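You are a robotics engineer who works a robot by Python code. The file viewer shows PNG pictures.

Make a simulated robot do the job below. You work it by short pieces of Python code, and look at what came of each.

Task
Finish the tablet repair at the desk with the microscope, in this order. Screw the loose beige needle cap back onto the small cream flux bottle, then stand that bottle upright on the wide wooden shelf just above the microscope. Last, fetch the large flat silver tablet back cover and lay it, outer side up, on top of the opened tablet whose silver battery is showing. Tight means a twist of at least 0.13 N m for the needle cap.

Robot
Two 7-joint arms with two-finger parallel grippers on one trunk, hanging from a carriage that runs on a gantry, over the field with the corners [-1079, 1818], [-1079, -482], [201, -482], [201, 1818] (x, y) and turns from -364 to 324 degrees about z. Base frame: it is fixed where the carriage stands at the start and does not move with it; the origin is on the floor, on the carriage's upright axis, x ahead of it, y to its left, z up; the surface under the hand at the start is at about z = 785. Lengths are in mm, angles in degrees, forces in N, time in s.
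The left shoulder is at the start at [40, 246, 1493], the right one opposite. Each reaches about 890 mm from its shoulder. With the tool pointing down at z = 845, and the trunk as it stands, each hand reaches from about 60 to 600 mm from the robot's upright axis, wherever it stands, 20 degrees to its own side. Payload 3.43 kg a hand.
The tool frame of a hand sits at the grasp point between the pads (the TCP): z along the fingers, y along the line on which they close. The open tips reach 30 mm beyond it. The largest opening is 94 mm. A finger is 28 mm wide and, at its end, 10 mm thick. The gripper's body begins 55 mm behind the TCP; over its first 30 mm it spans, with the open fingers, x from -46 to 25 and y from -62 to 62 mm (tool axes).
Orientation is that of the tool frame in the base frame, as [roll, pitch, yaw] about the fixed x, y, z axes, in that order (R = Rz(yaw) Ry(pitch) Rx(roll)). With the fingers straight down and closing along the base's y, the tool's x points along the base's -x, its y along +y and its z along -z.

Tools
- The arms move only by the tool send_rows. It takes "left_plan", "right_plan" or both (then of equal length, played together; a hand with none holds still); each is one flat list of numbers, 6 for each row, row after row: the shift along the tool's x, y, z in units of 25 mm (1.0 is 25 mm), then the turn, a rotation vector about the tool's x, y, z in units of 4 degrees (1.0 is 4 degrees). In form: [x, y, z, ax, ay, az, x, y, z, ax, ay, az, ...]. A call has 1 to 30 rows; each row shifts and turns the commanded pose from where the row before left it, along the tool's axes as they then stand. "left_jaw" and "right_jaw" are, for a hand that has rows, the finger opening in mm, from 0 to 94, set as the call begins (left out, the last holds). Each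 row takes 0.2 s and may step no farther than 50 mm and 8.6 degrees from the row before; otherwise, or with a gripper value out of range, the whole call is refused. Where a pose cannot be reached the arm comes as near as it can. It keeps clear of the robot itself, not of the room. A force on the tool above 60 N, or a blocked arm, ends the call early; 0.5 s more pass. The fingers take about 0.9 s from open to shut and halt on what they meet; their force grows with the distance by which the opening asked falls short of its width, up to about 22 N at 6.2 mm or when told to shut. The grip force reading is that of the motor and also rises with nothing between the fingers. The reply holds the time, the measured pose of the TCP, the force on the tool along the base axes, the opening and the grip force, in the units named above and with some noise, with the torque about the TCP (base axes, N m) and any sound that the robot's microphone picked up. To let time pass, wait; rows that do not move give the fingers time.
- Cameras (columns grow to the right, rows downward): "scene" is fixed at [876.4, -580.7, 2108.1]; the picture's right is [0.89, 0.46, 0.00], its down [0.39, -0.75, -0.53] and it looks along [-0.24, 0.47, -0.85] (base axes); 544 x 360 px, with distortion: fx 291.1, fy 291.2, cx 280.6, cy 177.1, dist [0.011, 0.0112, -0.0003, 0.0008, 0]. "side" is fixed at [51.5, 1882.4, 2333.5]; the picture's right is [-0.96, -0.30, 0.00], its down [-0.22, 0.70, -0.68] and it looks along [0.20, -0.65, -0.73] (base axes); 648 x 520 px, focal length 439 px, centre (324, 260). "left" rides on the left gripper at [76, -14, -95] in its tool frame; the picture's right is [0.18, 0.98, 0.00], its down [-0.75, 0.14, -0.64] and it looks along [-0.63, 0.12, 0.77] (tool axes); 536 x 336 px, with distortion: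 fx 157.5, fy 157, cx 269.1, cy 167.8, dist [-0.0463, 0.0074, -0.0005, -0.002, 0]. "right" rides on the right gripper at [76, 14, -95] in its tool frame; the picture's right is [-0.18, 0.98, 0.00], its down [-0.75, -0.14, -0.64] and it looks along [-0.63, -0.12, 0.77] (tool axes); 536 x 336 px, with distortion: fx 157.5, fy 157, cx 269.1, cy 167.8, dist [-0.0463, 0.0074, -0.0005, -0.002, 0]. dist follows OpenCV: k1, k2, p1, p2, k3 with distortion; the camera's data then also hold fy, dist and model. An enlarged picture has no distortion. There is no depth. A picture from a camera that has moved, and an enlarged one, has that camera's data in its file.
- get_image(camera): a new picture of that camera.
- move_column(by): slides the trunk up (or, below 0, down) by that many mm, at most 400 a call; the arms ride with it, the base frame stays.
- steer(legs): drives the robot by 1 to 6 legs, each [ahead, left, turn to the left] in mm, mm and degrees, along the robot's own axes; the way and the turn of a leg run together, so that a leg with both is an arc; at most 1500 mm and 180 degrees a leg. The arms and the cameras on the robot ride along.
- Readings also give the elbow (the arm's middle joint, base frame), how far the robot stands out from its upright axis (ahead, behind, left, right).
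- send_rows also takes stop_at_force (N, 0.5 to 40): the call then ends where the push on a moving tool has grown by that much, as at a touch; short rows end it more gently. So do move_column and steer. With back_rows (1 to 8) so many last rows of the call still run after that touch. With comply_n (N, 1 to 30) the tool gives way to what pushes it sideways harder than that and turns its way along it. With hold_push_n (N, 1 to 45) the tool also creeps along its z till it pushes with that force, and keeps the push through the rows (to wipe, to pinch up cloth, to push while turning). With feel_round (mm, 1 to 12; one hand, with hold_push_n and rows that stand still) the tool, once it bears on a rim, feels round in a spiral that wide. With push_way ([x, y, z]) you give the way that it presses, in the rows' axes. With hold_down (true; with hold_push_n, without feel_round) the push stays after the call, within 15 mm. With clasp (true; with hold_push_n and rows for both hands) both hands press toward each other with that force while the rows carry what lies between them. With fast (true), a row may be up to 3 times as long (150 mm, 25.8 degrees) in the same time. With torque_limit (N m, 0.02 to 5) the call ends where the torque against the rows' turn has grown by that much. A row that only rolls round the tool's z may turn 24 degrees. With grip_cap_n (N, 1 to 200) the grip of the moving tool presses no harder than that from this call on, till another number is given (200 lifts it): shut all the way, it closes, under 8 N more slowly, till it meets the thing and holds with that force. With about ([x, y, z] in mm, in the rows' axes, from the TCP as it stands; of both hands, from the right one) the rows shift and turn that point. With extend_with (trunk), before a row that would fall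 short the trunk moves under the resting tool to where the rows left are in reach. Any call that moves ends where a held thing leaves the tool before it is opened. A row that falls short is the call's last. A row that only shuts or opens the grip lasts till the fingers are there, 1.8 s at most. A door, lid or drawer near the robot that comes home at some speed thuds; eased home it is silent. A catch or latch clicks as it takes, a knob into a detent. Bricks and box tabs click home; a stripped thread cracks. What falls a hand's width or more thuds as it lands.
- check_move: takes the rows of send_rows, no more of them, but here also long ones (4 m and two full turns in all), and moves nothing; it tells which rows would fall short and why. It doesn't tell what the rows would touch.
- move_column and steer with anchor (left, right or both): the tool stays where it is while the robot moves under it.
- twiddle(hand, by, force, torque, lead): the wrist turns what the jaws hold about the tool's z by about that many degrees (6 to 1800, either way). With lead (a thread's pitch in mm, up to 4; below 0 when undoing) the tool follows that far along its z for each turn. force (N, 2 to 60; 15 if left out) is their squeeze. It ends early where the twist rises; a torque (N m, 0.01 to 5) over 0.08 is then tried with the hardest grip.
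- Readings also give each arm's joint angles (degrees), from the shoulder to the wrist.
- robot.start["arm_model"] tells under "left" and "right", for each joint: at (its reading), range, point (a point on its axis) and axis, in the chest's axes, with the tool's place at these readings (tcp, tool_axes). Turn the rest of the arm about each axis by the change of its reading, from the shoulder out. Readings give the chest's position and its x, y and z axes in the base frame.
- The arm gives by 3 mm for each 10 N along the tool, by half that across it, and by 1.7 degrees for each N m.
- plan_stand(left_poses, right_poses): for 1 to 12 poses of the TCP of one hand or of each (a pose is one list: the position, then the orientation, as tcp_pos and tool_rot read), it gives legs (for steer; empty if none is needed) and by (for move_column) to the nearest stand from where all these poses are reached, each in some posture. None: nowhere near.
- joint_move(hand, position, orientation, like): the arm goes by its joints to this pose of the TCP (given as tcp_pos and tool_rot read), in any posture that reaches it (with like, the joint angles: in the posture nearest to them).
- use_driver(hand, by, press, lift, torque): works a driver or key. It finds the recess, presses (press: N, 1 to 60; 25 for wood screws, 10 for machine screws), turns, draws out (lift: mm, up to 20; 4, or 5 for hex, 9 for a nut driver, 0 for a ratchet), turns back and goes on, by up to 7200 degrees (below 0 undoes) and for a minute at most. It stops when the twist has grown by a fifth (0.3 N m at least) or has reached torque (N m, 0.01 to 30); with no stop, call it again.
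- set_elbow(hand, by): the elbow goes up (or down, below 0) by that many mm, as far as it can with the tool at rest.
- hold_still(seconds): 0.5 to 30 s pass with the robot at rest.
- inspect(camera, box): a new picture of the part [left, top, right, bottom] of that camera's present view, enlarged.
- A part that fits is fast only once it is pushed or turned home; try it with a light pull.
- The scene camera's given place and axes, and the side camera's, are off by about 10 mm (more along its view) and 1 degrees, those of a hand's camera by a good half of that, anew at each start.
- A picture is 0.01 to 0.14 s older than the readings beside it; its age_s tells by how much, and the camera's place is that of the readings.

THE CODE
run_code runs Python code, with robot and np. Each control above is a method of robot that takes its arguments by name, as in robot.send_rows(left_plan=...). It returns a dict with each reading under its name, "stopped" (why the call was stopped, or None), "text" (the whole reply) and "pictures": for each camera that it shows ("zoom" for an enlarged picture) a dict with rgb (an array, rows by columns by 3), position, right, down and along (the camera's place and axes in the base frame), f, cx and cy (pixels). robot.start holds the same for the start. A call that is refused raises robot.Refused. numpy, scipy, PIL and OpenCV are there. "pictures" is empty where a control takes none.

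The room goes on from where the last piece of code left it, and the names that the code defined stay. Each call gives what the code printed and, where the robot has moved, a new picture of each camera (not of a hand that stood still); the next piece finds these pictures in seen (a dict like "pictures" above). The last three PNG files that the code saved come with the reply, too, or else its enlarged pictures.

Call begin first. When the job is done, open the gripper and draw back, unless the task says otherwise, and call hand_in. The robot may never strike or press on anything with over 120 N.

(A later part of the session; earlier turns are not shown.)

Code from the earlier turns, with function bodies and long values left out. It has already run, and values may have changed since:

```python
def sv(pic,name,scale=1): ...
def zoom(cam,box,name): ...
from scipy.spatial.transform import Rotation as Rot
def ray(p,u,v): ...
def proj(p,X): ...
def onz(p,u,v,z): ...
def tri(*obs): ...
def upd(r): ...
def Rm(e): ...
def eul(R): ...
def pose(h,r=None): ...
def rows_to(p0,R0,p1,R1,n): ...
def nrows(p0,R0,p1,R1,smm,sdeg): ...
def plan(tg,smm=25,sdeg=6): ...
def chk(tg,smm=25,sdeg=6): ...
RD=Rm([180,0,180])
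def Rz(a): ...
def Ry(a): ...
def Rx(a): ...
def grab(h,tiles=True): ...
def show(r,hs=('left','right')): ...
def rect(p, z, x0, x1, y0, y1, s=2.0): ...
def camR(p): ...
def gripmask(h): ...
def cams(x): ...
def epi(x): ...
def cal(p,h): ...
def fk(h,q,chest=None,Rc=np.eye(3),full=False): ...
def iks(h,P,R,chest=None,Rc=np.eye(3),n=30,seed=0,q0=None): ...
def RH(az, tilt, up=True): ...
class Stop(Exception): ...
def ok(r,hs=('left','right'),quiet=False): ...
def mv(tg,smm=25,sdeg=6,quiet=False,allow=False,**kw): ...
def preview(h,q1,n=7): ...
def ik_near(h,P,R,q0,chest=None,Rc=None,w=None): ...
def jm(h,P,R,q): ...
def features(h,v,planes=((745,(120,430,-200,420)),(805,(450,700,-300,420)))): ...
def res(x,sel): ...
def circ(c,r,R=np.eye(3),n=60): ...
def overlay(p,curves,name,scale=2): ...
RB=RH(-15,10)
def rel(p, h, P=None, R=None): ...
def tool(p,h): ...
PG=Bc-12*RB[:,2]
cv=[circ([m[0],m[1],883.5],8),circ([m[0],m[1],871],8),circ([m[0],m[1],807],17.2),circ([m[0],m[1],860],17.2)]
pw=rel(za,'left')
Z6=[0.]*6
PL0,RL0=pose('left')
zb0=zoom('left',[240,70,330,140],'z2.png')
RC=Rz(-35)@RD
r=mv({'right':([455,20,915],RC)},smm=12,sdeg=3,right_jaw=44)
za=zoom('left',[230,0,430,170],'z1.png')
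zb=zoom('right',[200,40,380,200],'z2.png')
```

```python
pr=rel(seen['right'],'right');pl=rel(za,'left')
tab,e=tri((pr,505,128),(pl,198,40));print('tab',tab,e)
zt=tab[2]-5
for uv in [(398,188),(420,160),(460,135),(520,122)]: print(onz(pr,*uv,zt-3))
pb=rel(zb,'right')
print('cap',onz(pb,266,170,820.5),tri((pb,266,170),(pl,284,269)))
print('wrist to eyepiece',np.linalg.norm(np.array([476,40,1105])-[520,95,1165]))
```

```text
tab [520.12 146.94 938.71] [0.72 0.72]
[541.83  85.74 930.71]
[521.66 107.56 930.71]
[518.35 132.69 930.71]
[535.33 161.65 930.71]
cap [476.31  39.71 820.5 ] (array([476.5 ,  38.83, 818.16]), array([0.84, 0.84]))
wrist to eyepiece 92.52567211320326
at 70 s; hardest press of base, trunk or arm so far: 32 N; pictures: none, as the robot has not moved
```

```python
r=mv({'right':([468,31,908],RC)},smm=6,stop_at_force=4,quiet=True)
r=mv({'right':([476.3,39.7,872],RC)},smm=6,stop_at_force=4)
za=zoom('left',[280,40,400,170],'z1.png')
zb=zoom('right',[215,80,325,190],'z2.png')
zc=zoom('side',[315,140,395,220],'z3.png')
P,R=pose('right')
cv=[circ([476.3,39.7,820.5],11),circ([476.3,39.7,806.5],11),np.array([[476.3,39.7,820.5],[476.3,39.7,870.5]])]
for s in (-1,1):
    cv.append(np.array([[14,s*22.2,-20],[14,s*22.2,30],[-14,s*22.2,30],[-14,s*22.2,-20]])@R.T+P)
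overlay(rel(zb,'right'),cv,'z2.png');overlay(rel(za,'left'),cv,'z1.png');
```

```text
t 73.6 stopped None chest [7.4, 130.4, 1406.4]
  right [475.6, 41.1, 871.6] [180.0, 0.1, 145.3] F [-0.4, 0.2, -0.2] M [0.01, -0.01, 0.0] w 44.4 ff 0.1 q [9.8, -3.5, -19.7, 81.7, 0.5, -91.9, 54.5] el [135.9, -83.5, 1081.0]
  # right joints allow a turn about the tool's z of: [140.0, -360.0]
  # hardest press of base, trunk or arm so far: 32 N
  # stops so far: 3
at 74 s; hardest press of base, trunk or arm so far: 32 N; pictures: scene, right, side, z3.png, z2.png, z1.png
```

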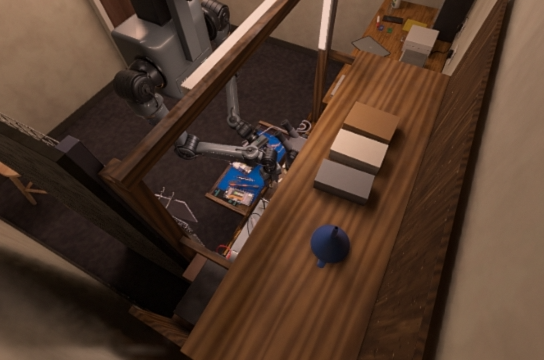

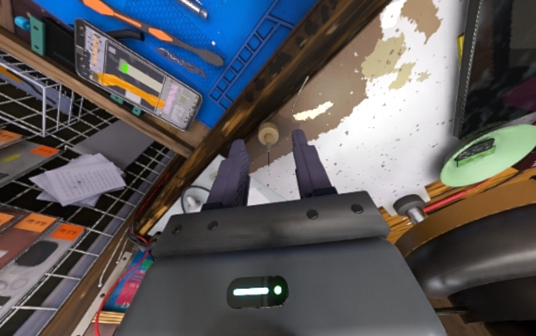

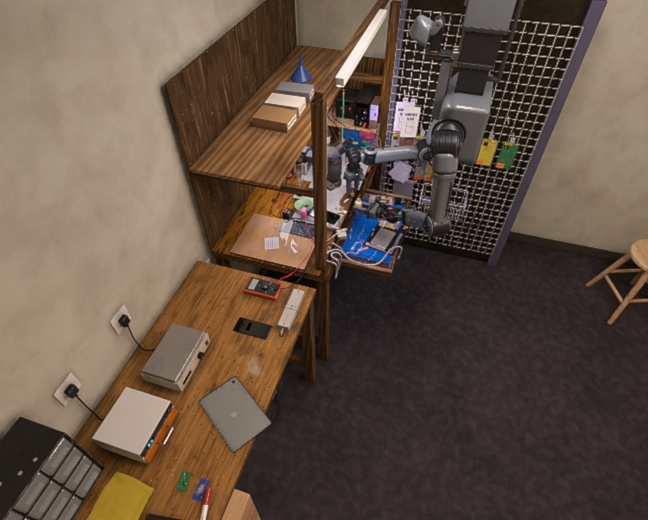

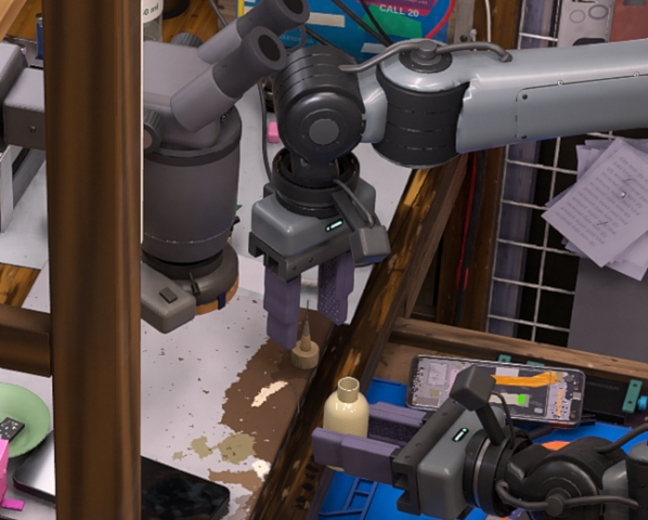

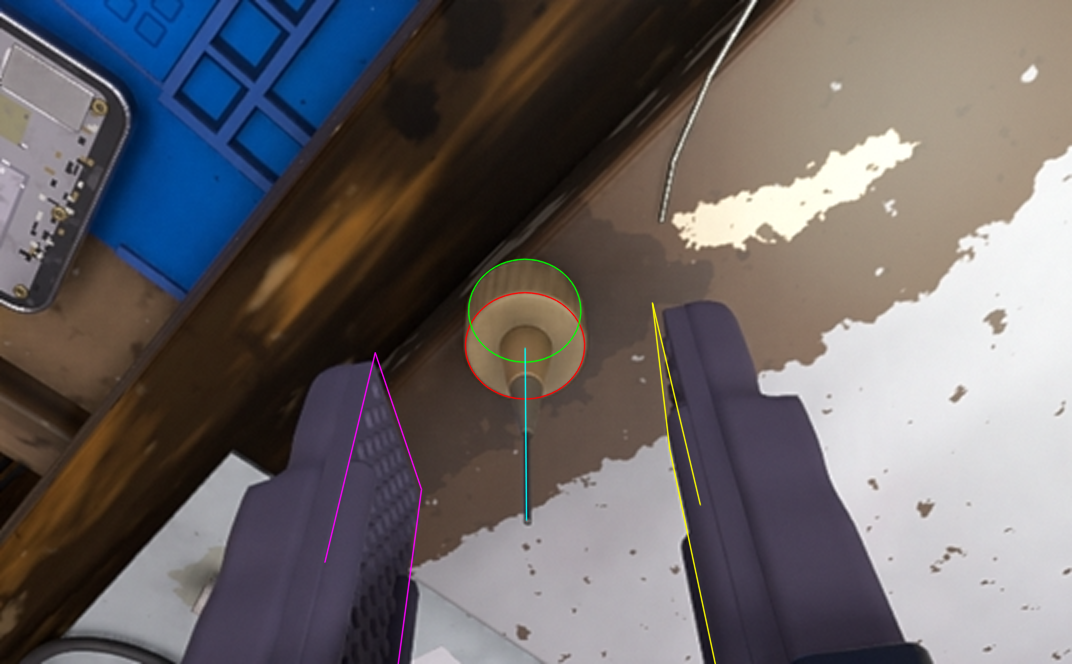

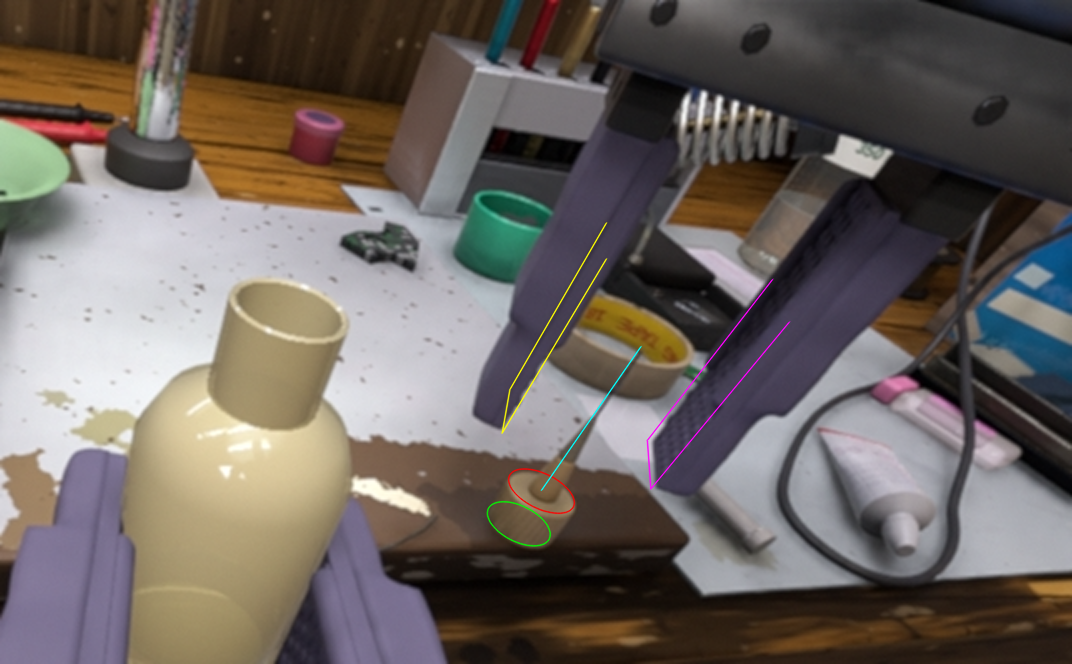

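```python
r=mv({'right':([476.3,39.7,838.5],RC)},smm=5,stop_at_force=4)
def capfit(name='z2.png'):
    zb=zoom('right',[230,105,310,195],name);return zb
zb=capfit();pt=tool(zb,'right')
def toolcap(x,y,zt): return [circ([x,y,zt],11),circ([x,y,zt+14],11),np.array([[x,y,zt],[x,y,zt-50]])]
overlay(pt,toolcap(0,0,18),'z2.png');
za=zoom('left',[300,80,390,160],'z1.png')
```

```text
t 75.4 stopped None chest [7.4, 130.5, 1406.4]
  right [476.4, 39.0, 838.1] [180.0, 0.1, 145.3] F [-0.4, -0.6, 1.1] M [-0.02, -0.02, 0.0] w 44.4 ff 0.0 q [10.6, -3.8, -19.3, 75.3, 0.6, -86.4, 54.1] el [141.8, -83.1, 1084.6]
  # right joints allow a turn about the tool's z of: [90.0, -360.0]
  # hardest press of base, trunk or arm so far: 32 N
  # stops so far: 3
at 75 s; hardest press of base, trunk or arm so far: 32 N; pictures: scene, right, side, z2.png, z1.png
```

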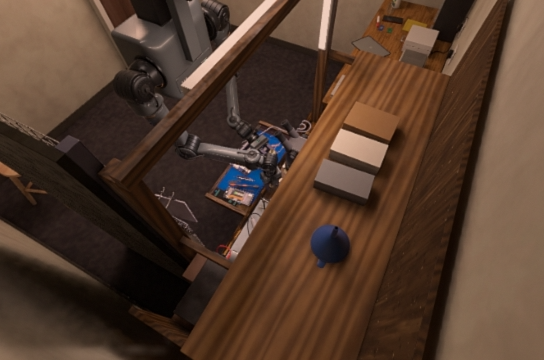

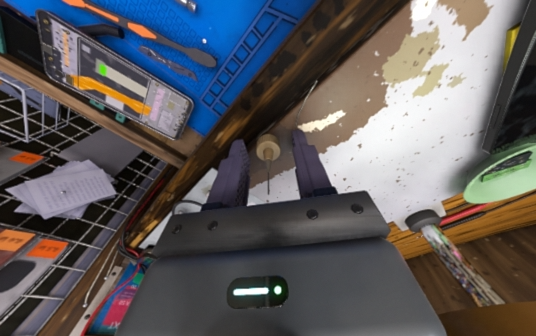

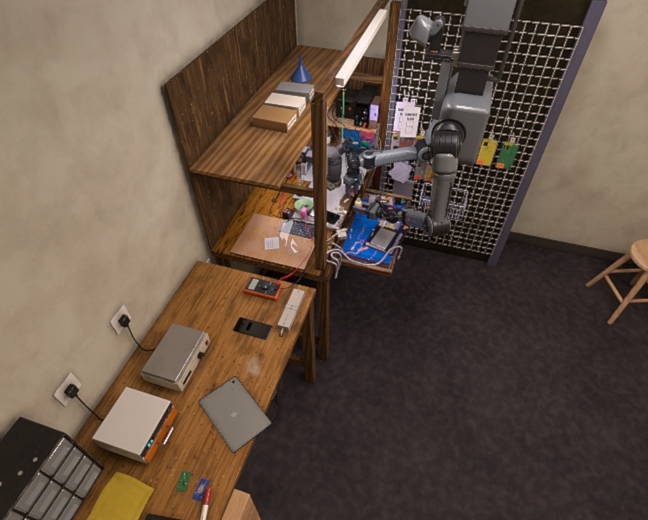

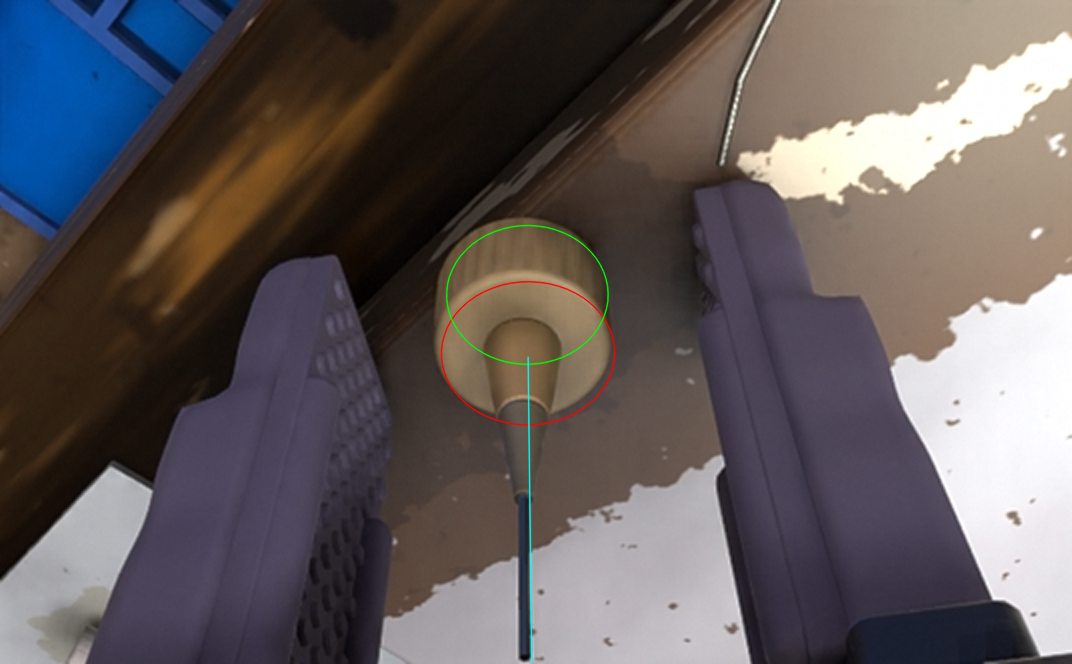

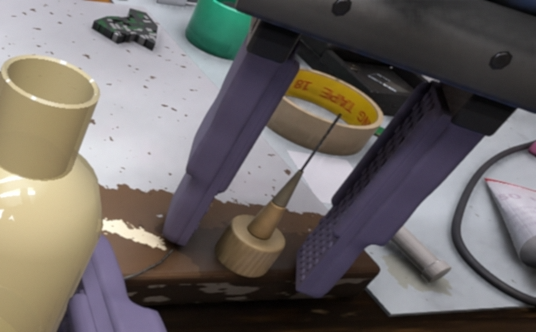

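```python
def step(h,d=(0,0,0),a=(0,0,0),n=1,hold=1,**kw):
    row=[float(v)/25/n for v in d]+[float(v)/4/n for v in a]
    return robot.send_rows(**{h+'_plan':row*n+Z6*hold},**kw)
r=ok(step('right',(1.1,-0.4,0),right_jaw=30,hold=3),['right'],quiet=True)
r=ok(robot.send_rows(right_plan=Z6*8,right_jaw=0,grip_cap_n=6),['right'])
r=ok(robot.send_rows(right_plan=Z6*4,right_jaw=0,grip_cap_n=200),['right'])
zb=capfit();pt=tool(zb,'right');overlay(pt,toolcap(0,0,18),'z2.png');
za=zoom('left',[300,80,390,160],'z1.png')
```

```text
t 79.1 stopped None chest [7.4, 130.4, 1406.4]
  right [478.0, 37.9, 837.4] [-179.9, -0.3, 145.0] F [-0.3, -0.5, 0.5] M [-0.03, -0.01, 0.04] w 22.1 ff 6.4 q [10.5, -4.0, -19.0, 75.2, 0.7, -86.7, 54.1] el [140.9, -83.9, 1084.3]
  # left_mean force: [-0.08, -0.07, -0.35]
  # right_mean force: [0.05, -0.04, -0.02]
  # right joints allow a turn about the tool's z of: [90.0, -360.0]
  # hardest press of base, trunk or arm so far: 32 N
  # stops so far: 3
t 80.0 stopped None chest [7.4, 130.4, 1406.4]
  right [477.9, 37.9, 837.4] [-179.9, -0.3, 145.0] F [0.7, 0.3, -0.3] M [0.02, 0.01, -0.01] w 21.9 ff 20.7 q [10.5, -4.0, -19.0, 75.2, 0.7, -86.7, 54.1] el [140.9, -83.9, 1084.3]
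  # left_mean force: [-0.11, -0.1, 0.03]
  # right_mean force: [0.28, 0.18, -0.02]
  # right joints allow a turn about the tool's z of: [90.0, -360.0]
  # hardest press of base, trunk or arm so far: 32 N
  # stops so far: 3
at 80 s; hardest press of base, trunk or arm so far: 32 N; pictures: scene, right, side, z2.png, z1.png
```

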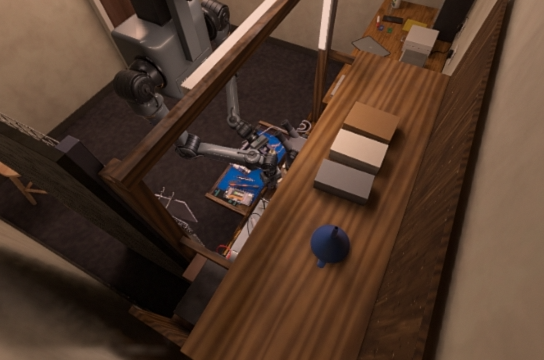

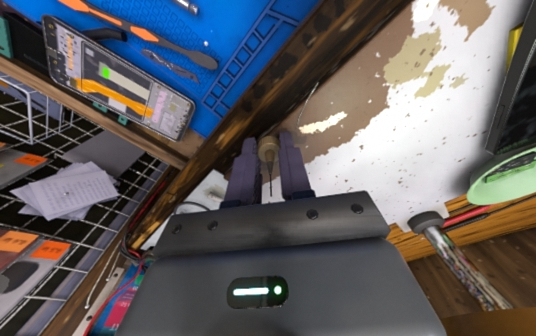

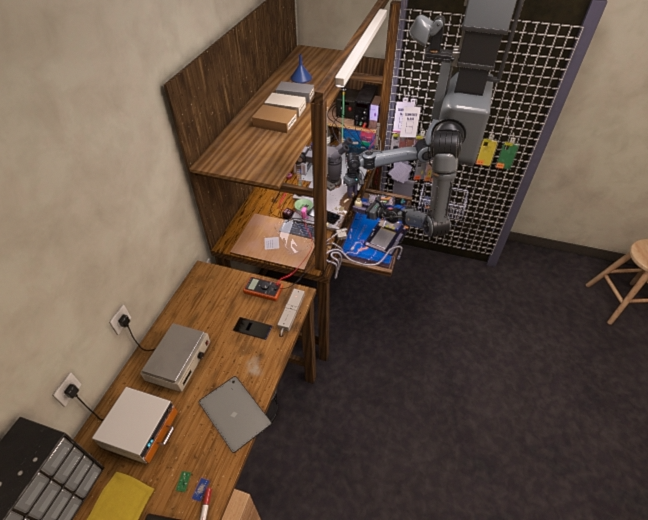

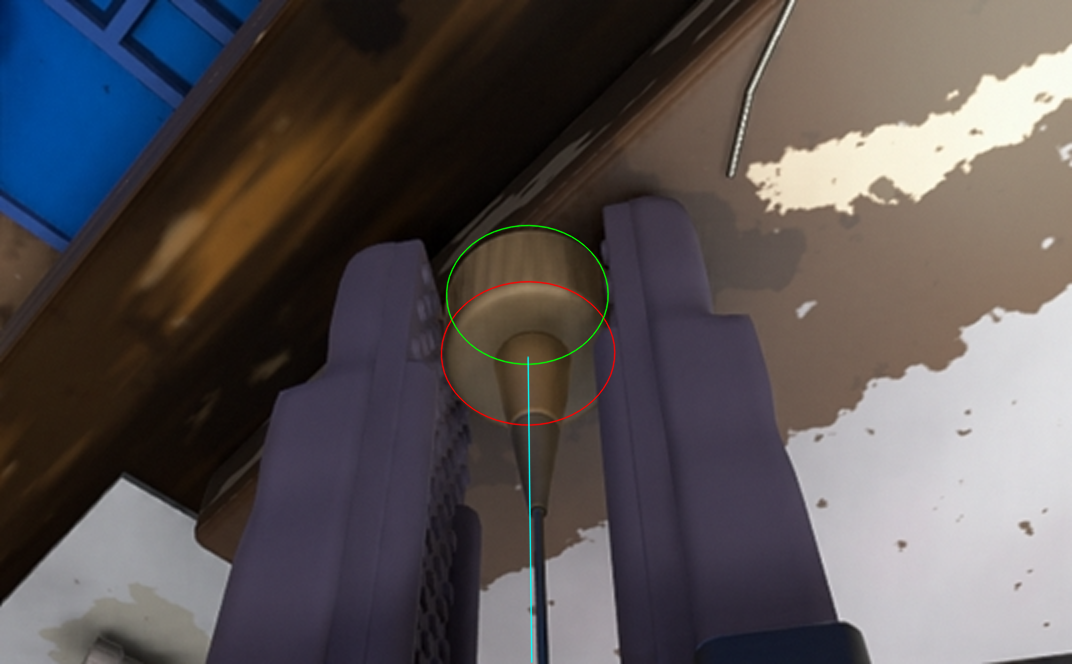

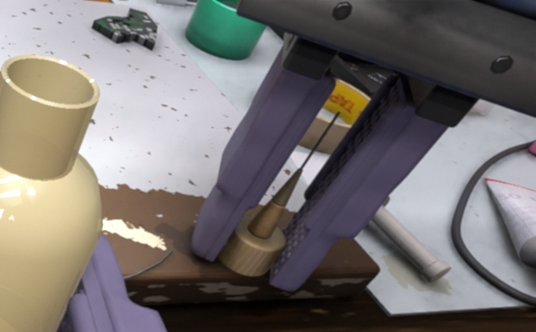

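```python
P,R=pose('right')
r=mv({'right':(P+[0,0,20],RC)},smm=5,quiet=True)
r=mv({'right':([420,0,900],RC)},smm=12,quiet=True)
r=mv({'right':([395,10,945],RC)},smm=12)
r=ok(robot.move_column(by=50,anchor='both'))
zb=capfit();pt=tool(zb,'right');overlay(pt,toolcap(0,0,17),'z2.png');
```

```text
t 84.4 stopped None chest [7.4, 130.4, 1406.3]
  right [394.7, 10.6, 943.8] [179.8, 0.2, 145.0] F [0.1, -0.1, 0.4] M [0.02, -0.01, 0.0] w 21.9 ff 20.9 q [-3.0, 1.8, -20.7, 109.0, 1.5, -105.3, 54.7] el [61.3, -115.7, 1067.5]
  # right joints allow a turn about the tool's z of: [150.0, -40.0]
  # hardest press of base, trunk or arm so far: 32 N
  # stops so far: 3
t 85.9 stopped None chest [7.9, 129.5, 1455.3]
  left [394.0, 184.4, 860.4] [-177.3, -80.0, -17.8] F [-0.2, 1.0, 0.0] M [0.02, 0.02, -0.02] w 32.8 ff 21.1 q [-7.1, 10.5, -54.7, 66.5, 41.7, 17.6, -156.8] el [20.6, 411.6, 1120.3]
  right [394.7, 10.5, 943.9] [179.8, 0.2, 145.0] F [-0.1, -0.2, -0.6] M [0.0, 0.01, -0.02] w 21.9 ff 21.0 q [-4.1, 1.6, -20.0, 102.1, -0.4, -97.4, 55.8] el [53.1, -112.5, 1113.1]
  # hardest press of base, trunk or arm so far: 32 N
  # stops so far: 3
at 86 s; hardest press of base, trunk or arm so far: 32 N; pictures: scene, right, side, z2.png
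```

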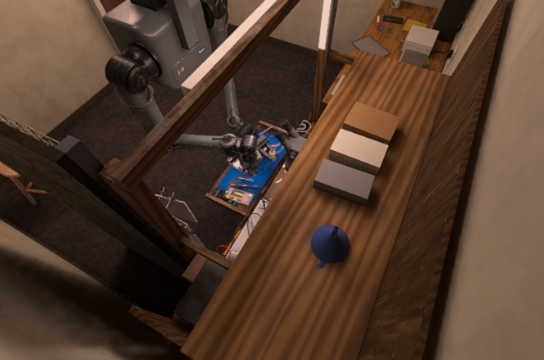

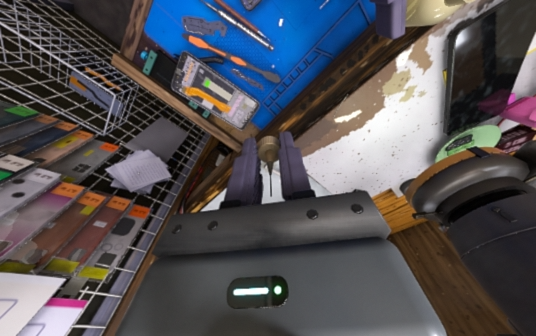

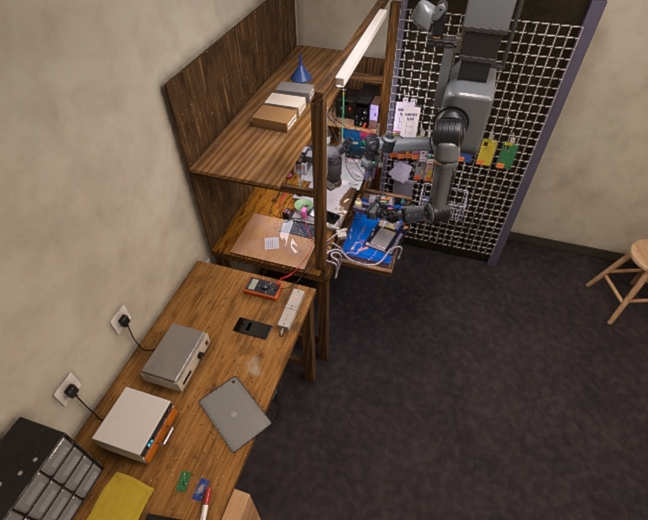

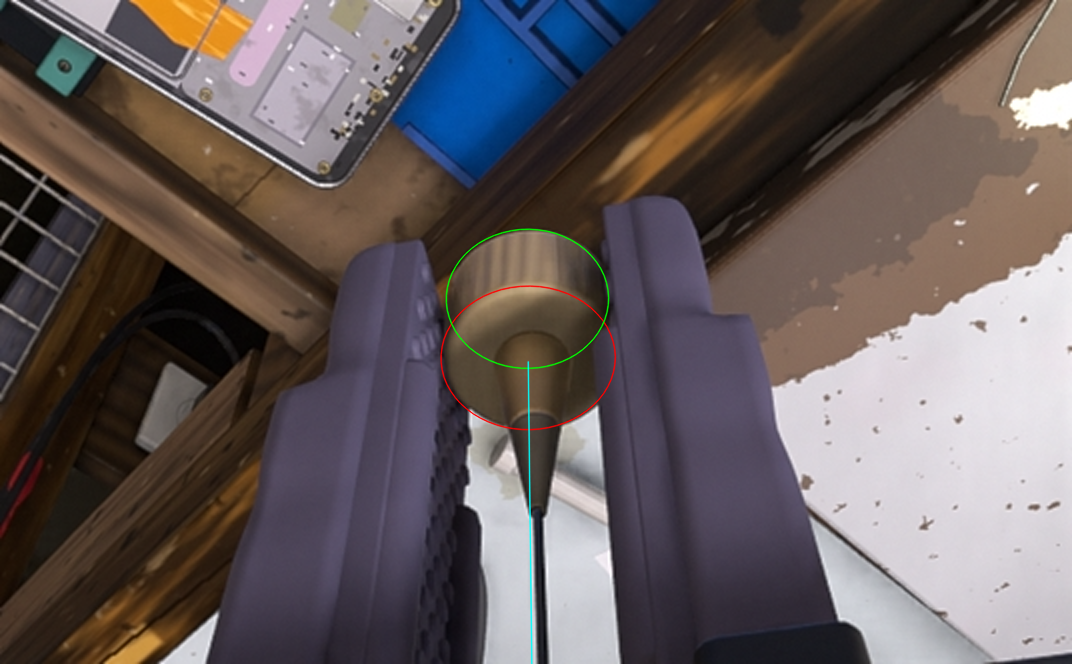

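```python
m0=onz(rel(zb0,'left',PL0,RL0),299,133,883.5);print(m0)
MT=RL0.T@(m0-PL0);UT=RL0.T@np.array([0,0,1.]);print('mouth in left tool',MT,'axis',UT)
site=np.array([395,70,895.])
r=mv({'left':(site-RL0@MT+[0,60,0],RL0)},smm=10,quiet=True)
RC2=Rz(-10)@RD
r=mv({'right':([395,70,940],RC2)},smm=10,sdeg=4)
chk({'left':(site-RL0@MT,RL0)})
r=mv({'left':(site-RL0@MT,RL0)},smm=8,stop_at_force=3)
def look():
    za=zoom('left',[250,50,340,130],'z1.png');zb=zoom('right',[230,105,310,175],'z2.png');zc=zoom('side',[345,180,385,212],'z3.png')
    return za,zb,zc
za,zb,zc=look()
```

```text
[495.35 129.21 883.5 ]
mouth in left tool [50.29 -0.32  1.31] axis [ 0.98 -0.01 -0.17]
t 89.3 stopped None chest [8.0, 129.5, 1455.3]
  right [395.6, 70.3, 940.3] [-179.9, -0.1, 170.0] F [0.5, -0.7, -0.2] M [0.03, 0.0, 0.01] w 21.9 ff 21.0 q [-0.2, -0.9, -25.5, 96.6, -8.8, -97.1, 44.6] el [75.1, -97.6, 1119.3]
  # right joints allow a turn about the tool's z of: [190.0, -140.0]
  # hardest press of base, trunk or arm so far: 32 N
  # stops so far: 3
every row is in reach
t 92.2 stopped None chest [7.9, 129.6, 1454.8]
  left [385.6, 72.9, 845.0] [-177.2, -80.0, -17.8] F [0.3, -0.5, -0.6] M [0.01, 0.02, -0.02] w 32.8 ff 21.0 q [-2.5, -8.1, -56.7, 44.7, 46.8, 23.5, -157.3] el [51.6, 305.4, 1124.4]
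  # left joints allow a turn about the tool's z of: [30.0, -30.0]
  # hardest press of base, trunk or arm so far: 32 N
  # stops so far: 3
at 92 s; hardest press of base, trunk or arm so far: 32 N; pictures: scene, right, left, side, z1.png, z2.png, z3.png
```

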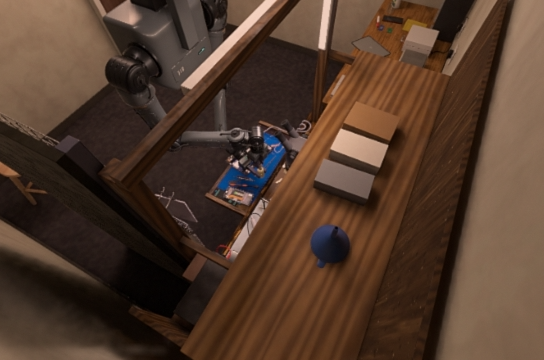

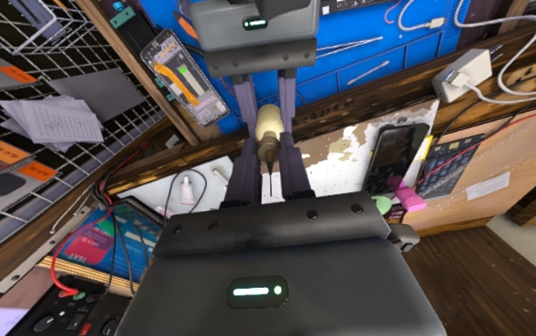

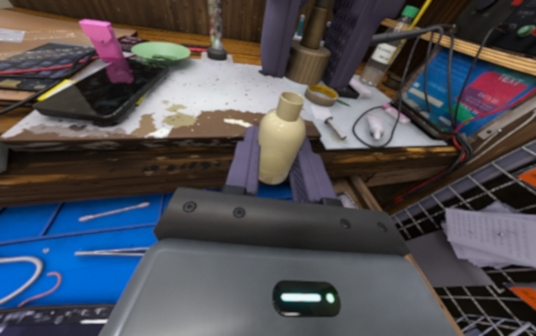

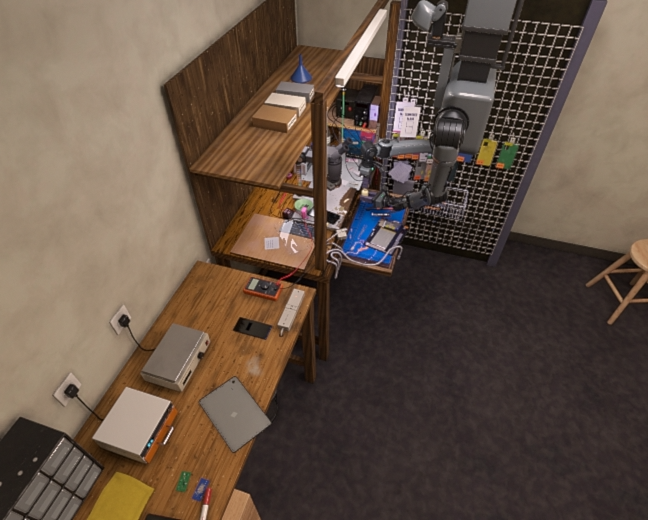

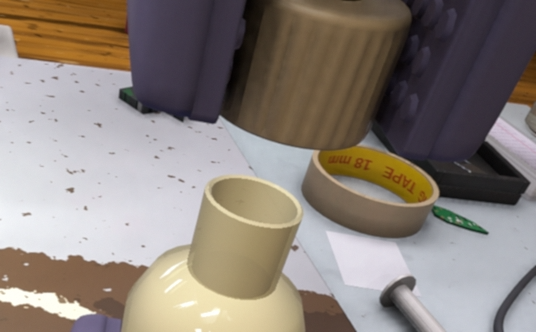

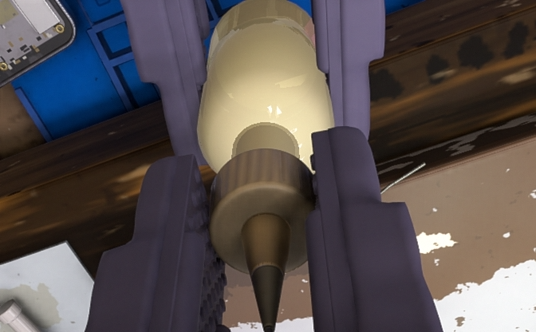

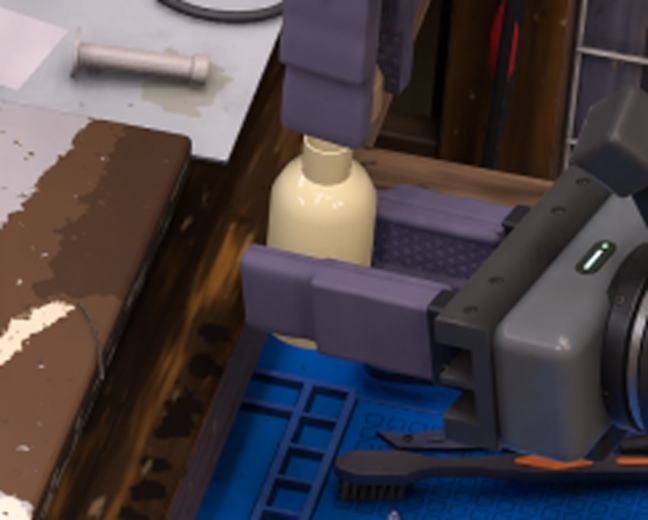

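```python
def models():
    PL,RL=pose('left');PR,RR=pose('right')
    m=PL+RL@MT;u=RL@UT
    Rb=Rot.align_vectors([u],[[0,0,1]])[0].as_matrix()
    b=[circ(m,8,Rb),circ(m-12.5*u,8,Rb),circ(m-23.5*u,17.2,Rb),circ(m-76.5*u,16.5,Rb)]
    c=[circ(PR+RR@[0,0.3,17],11,RR),circ(PR+RR@[0,0.3,31],11,RR)]
    return b+c,m,PR+RR@[0,0.3,31]
cv,m,c=models();print(m,c)
za=zoom('left',[255,35,355,130],'z1.png')
overlay(rel(za,'left'),cv,'z1.png');overlay(rel(zb,'right'),cv,'z2.png');
```

```text
[395.25  70.2  894.3 ] [395.19  70.45 909.  ]
at 92 s; hardest press of base, trunk or arm so far: 32 N; pictures: z1.png, z2.png
```

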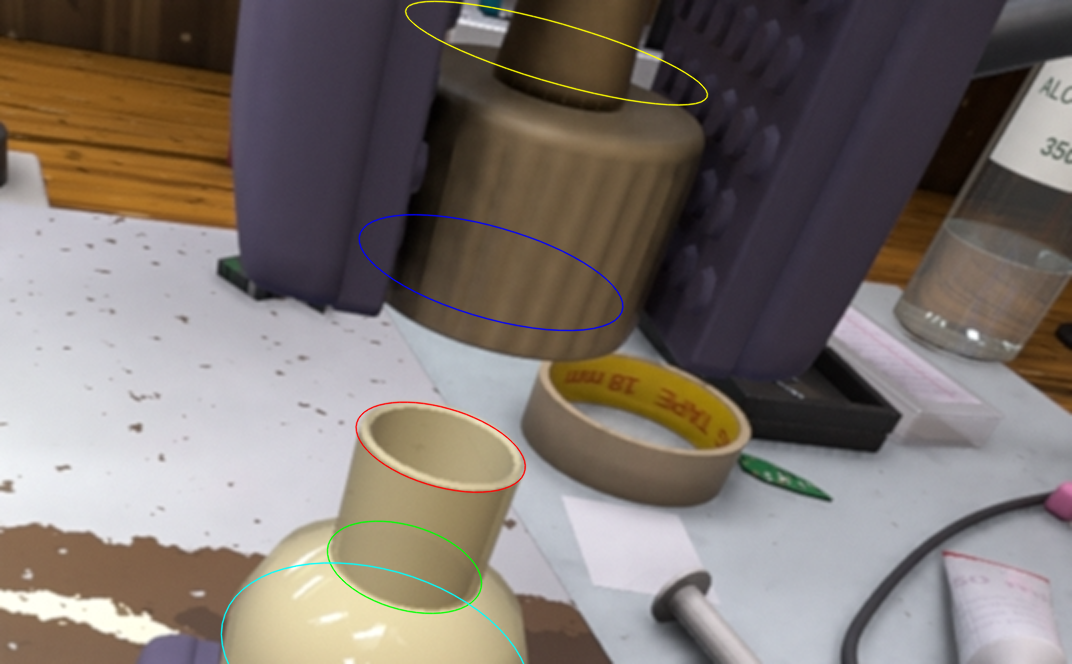

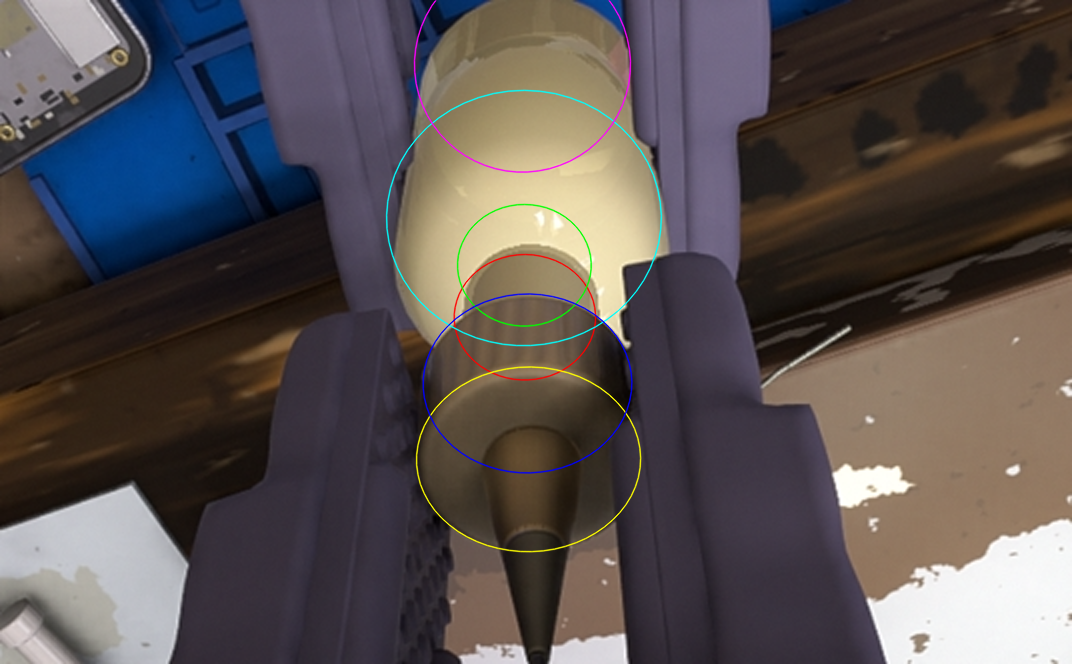

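```python
za0,zb0r=za,zb;pose0=(pose('left'),pose('right'))
r=ok(step('right',a=(0,0,90),n=6,hold=2),['right'])
cv,m,c=models();print(m,c)
za=zoom('left',[255,35,355,130],'z1.png');zb=zoom('right',[230,105,310,175],'z2.png');zc=zoom('side',[345,175,385,207],'z3.png')
overlay(rel(za,'left'),cv,'z1.png');overlay(rel(zb,'right'),cv,'z2.png');
```

```text
t 93.9 stopped None chest [7.9, 129.5, 1454.8]
  right [394.8, 70.2, 939.5] [179.9, 0.1, 80.1] F [-0.3, 0.9, -0.3] M [-0.01, 0.01, -0.01] w 21.9 ff 21.3 q [3.2, 2.6, -37.6, 95.4, 32.1, -97.5, 105.9] el [93.2, -112.3, 1118.0]
  # left_mean force: [0.21, 0.28, -0.04]
  # right_mean force: [-0.21, -0.13, 0.07]
  # right joints allow a turn about the tool's z of: [100.0, -230.0]
  # hardest press of base, trunk or arm so far: 32 N
  # stops so far: 3
[395.23  69.88 894.38] [395.14  70.09 908.5 ]
at 94 s; hardest press of base, trunk or arm so far: 32 N; pictures: scene, right, side, z3.png, z1.png, z2.png
```

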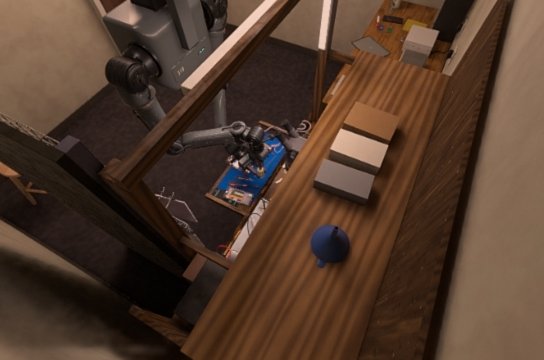

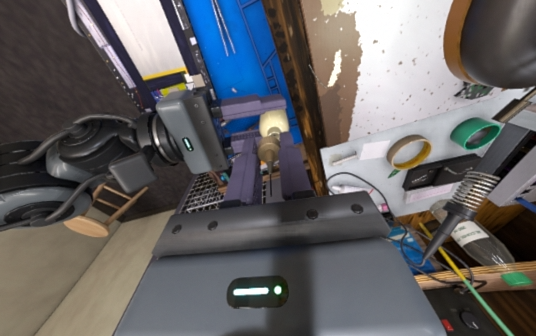

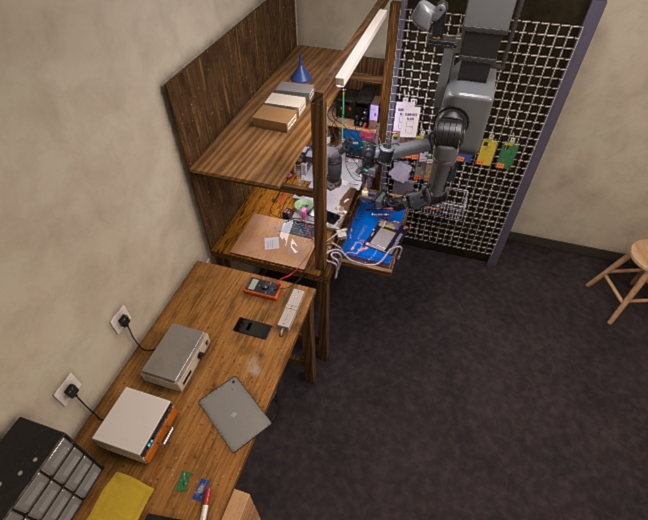

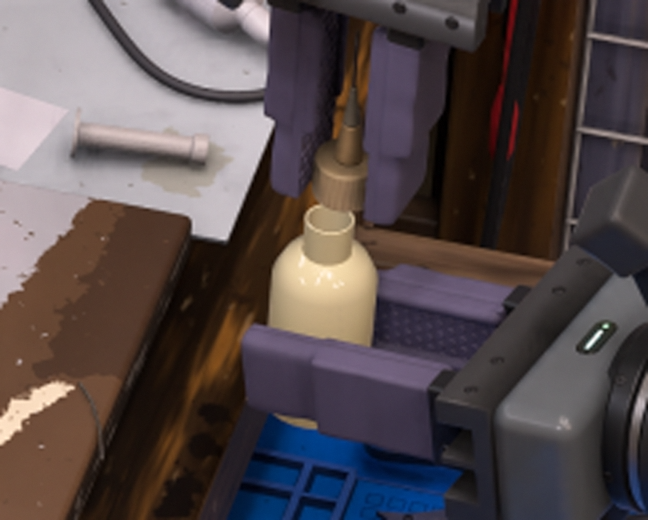

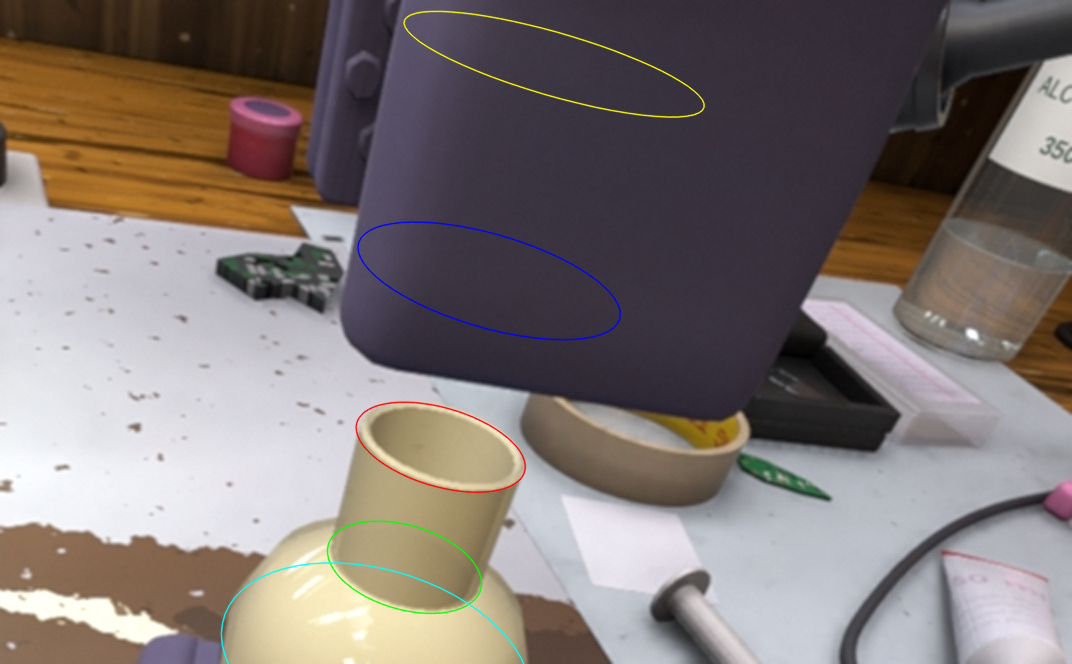

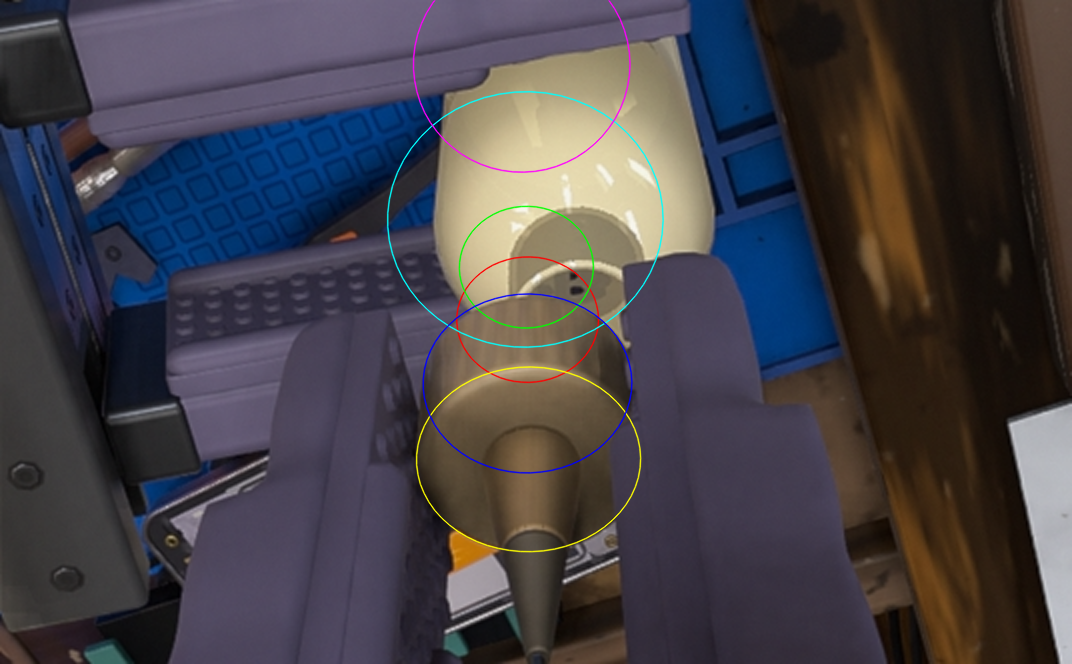

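```python
p0=rel(zb0r,'right',*pose0[1]);p1=rel(zb,'right')
nb,e=tri((p0,530.5/2,305.5/2),(p1,576.5/2,268/2));print('neck base',nb,e)
PR,RR=pose('right')
tgt=np.array([nb[0],nb[1],nb[2]+12.5+31+9])-RR@[0,0.3,0]
print(tgt-PR)
r=ok(step('right',d=RR.T@(tgt-PR),n=2,hold=2),['right'])
def neck(nb): return [circ(nb+[0,0,12.5],8),circ(nb,8),circ(nb-[0,0,11],17.2),circ(nb-[0,0,64],16.5)]
def capm():
    PR,RR=pose('right');return [circ(PR+RR@[0,0.3,17],11,RR),circ(PR+RR@[0,0.3,31],11,RR)]
zb=zoom('right',[230,105,310,175],'z2.png');zc=zoom('side',[345,175,385,207],'z3.png')
overlay(rel(zb,'right'),neck(nb)+capm(),'z2.png');
```

```text
neck base [400.7   68.55 882.2 ] [0.69 0.69]
[ 5.6 -1.6 -4.8]
t 94.8 stopped None chest [7.8, 129.6, 1454.8]
  right [398.6, 69.1, 935.2] [179.9, 0.0, 80.2] F [0.3, -0.2, 0.3] M [-0.02, 0.0, -0.02] w 21.9 ff 21.3 q [3.4, 1.9, -36.7, 94.1, 31.7, -96.7, 105.1] el [93.8, -107.3, 1118.5]
  # left_mean force: [0.06, -0.03, -0.35]
  # right_mean force: [0.0, -0.01, 0.2]
  # right joints allow a turn about the tool's z of: [100.0, -230.0]
  # hardest press of base, trunk or arm so far: 32 N
  # stops so far: 3
at 95 s; hardest press of base, trunk or arm so far: 32 N; pictures: scene, right, side, z3.png, z2.png
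```

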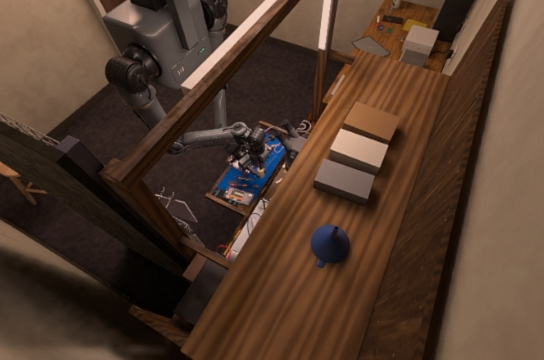

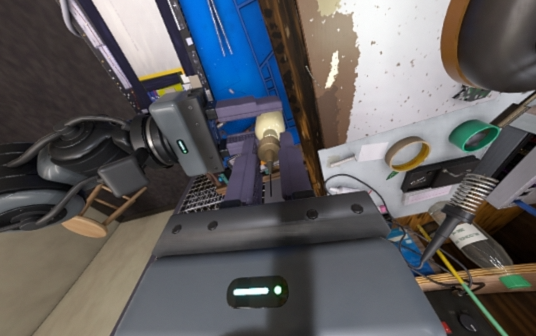

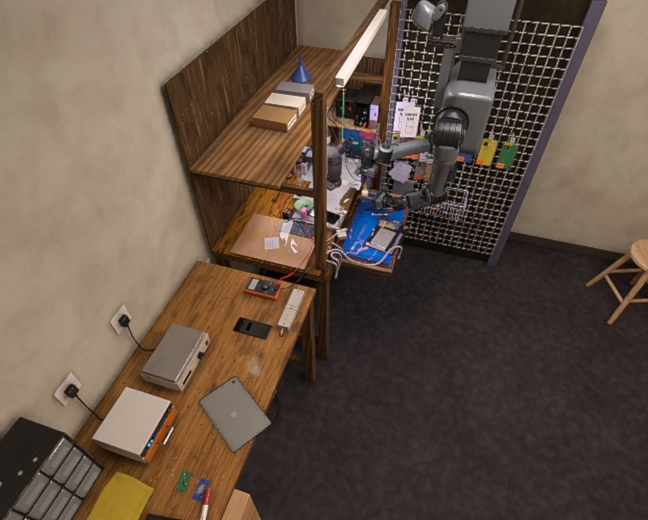

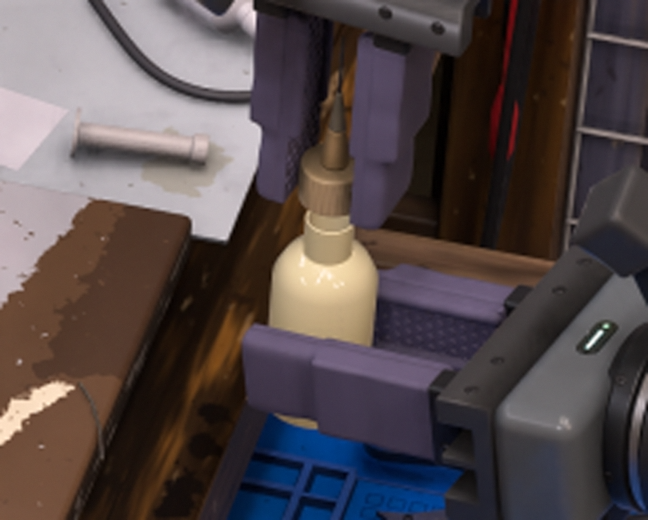

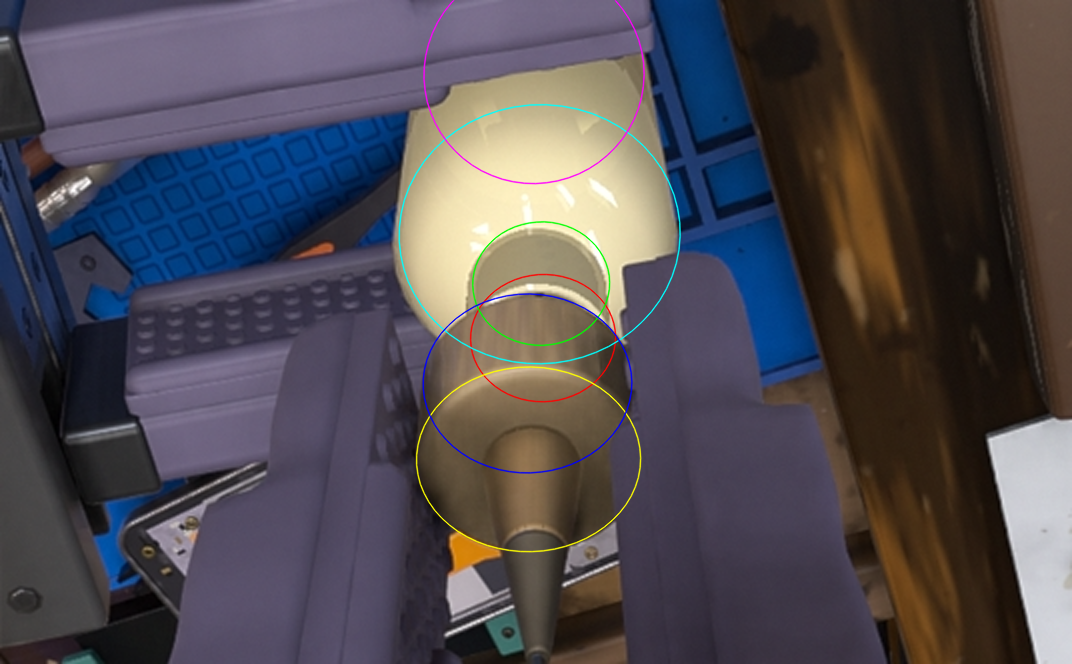

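```python
r=ok(step('right',d=(0,1.3,0),hold=2),['right'],quiet=True)
def toolmodels(gap): return [circ([0,0.3,31+gap],8),circ([0,0.3,43.5+gap],8),circ([0,0.3,54.5+gap],17.2),circ([0,0.3,17],11),circ([0,0.3,31],11)]
zb=zoom('right',[230,105,310,175],'z2.png');overlay(tool(zb,'right'),toolmodels(8),'z1.png')
r=ok(step('right',a=(0,0,-90),n=6,hold=2),['right'])
zb=zoom('right',[230,105,310,175],'z2.png');overlay(tool(zb,'right'),toolmodels(8),'z2.png')
za=zoom('left',[255,35,355,130],'z3.png')
```

```text
t 97.5 stopped None chest [7.9, 129.5, 1454.8]
  right [401.1, 70.0, 935.3] [-179.5, 0.1, 170.2] F [0.4, -0.2, 1.4] M [-0.01, 0.03, 0.03] w 21.9 ff 21.2 q [0.7, -0.7, -25.9, 95.1, -6.7, -96.3, 42.7] el [79.1, -96.8, 1120.5]
  # left_mean force: [0.28, -0.17, -0.24]
  # right_mean force: [-0.24, 0.08, 0.11]
  # right joints allow a turn about the tool's z of: [190.0, -150.0]
  # hardest press of base, trunk or arm so far: 32 N
  # stops so far: 3
at 98 s; hardest press of base, trunk or arm so far: 32 N; pictures: scene, right, side, z1.png, z2.png, z3.png
```

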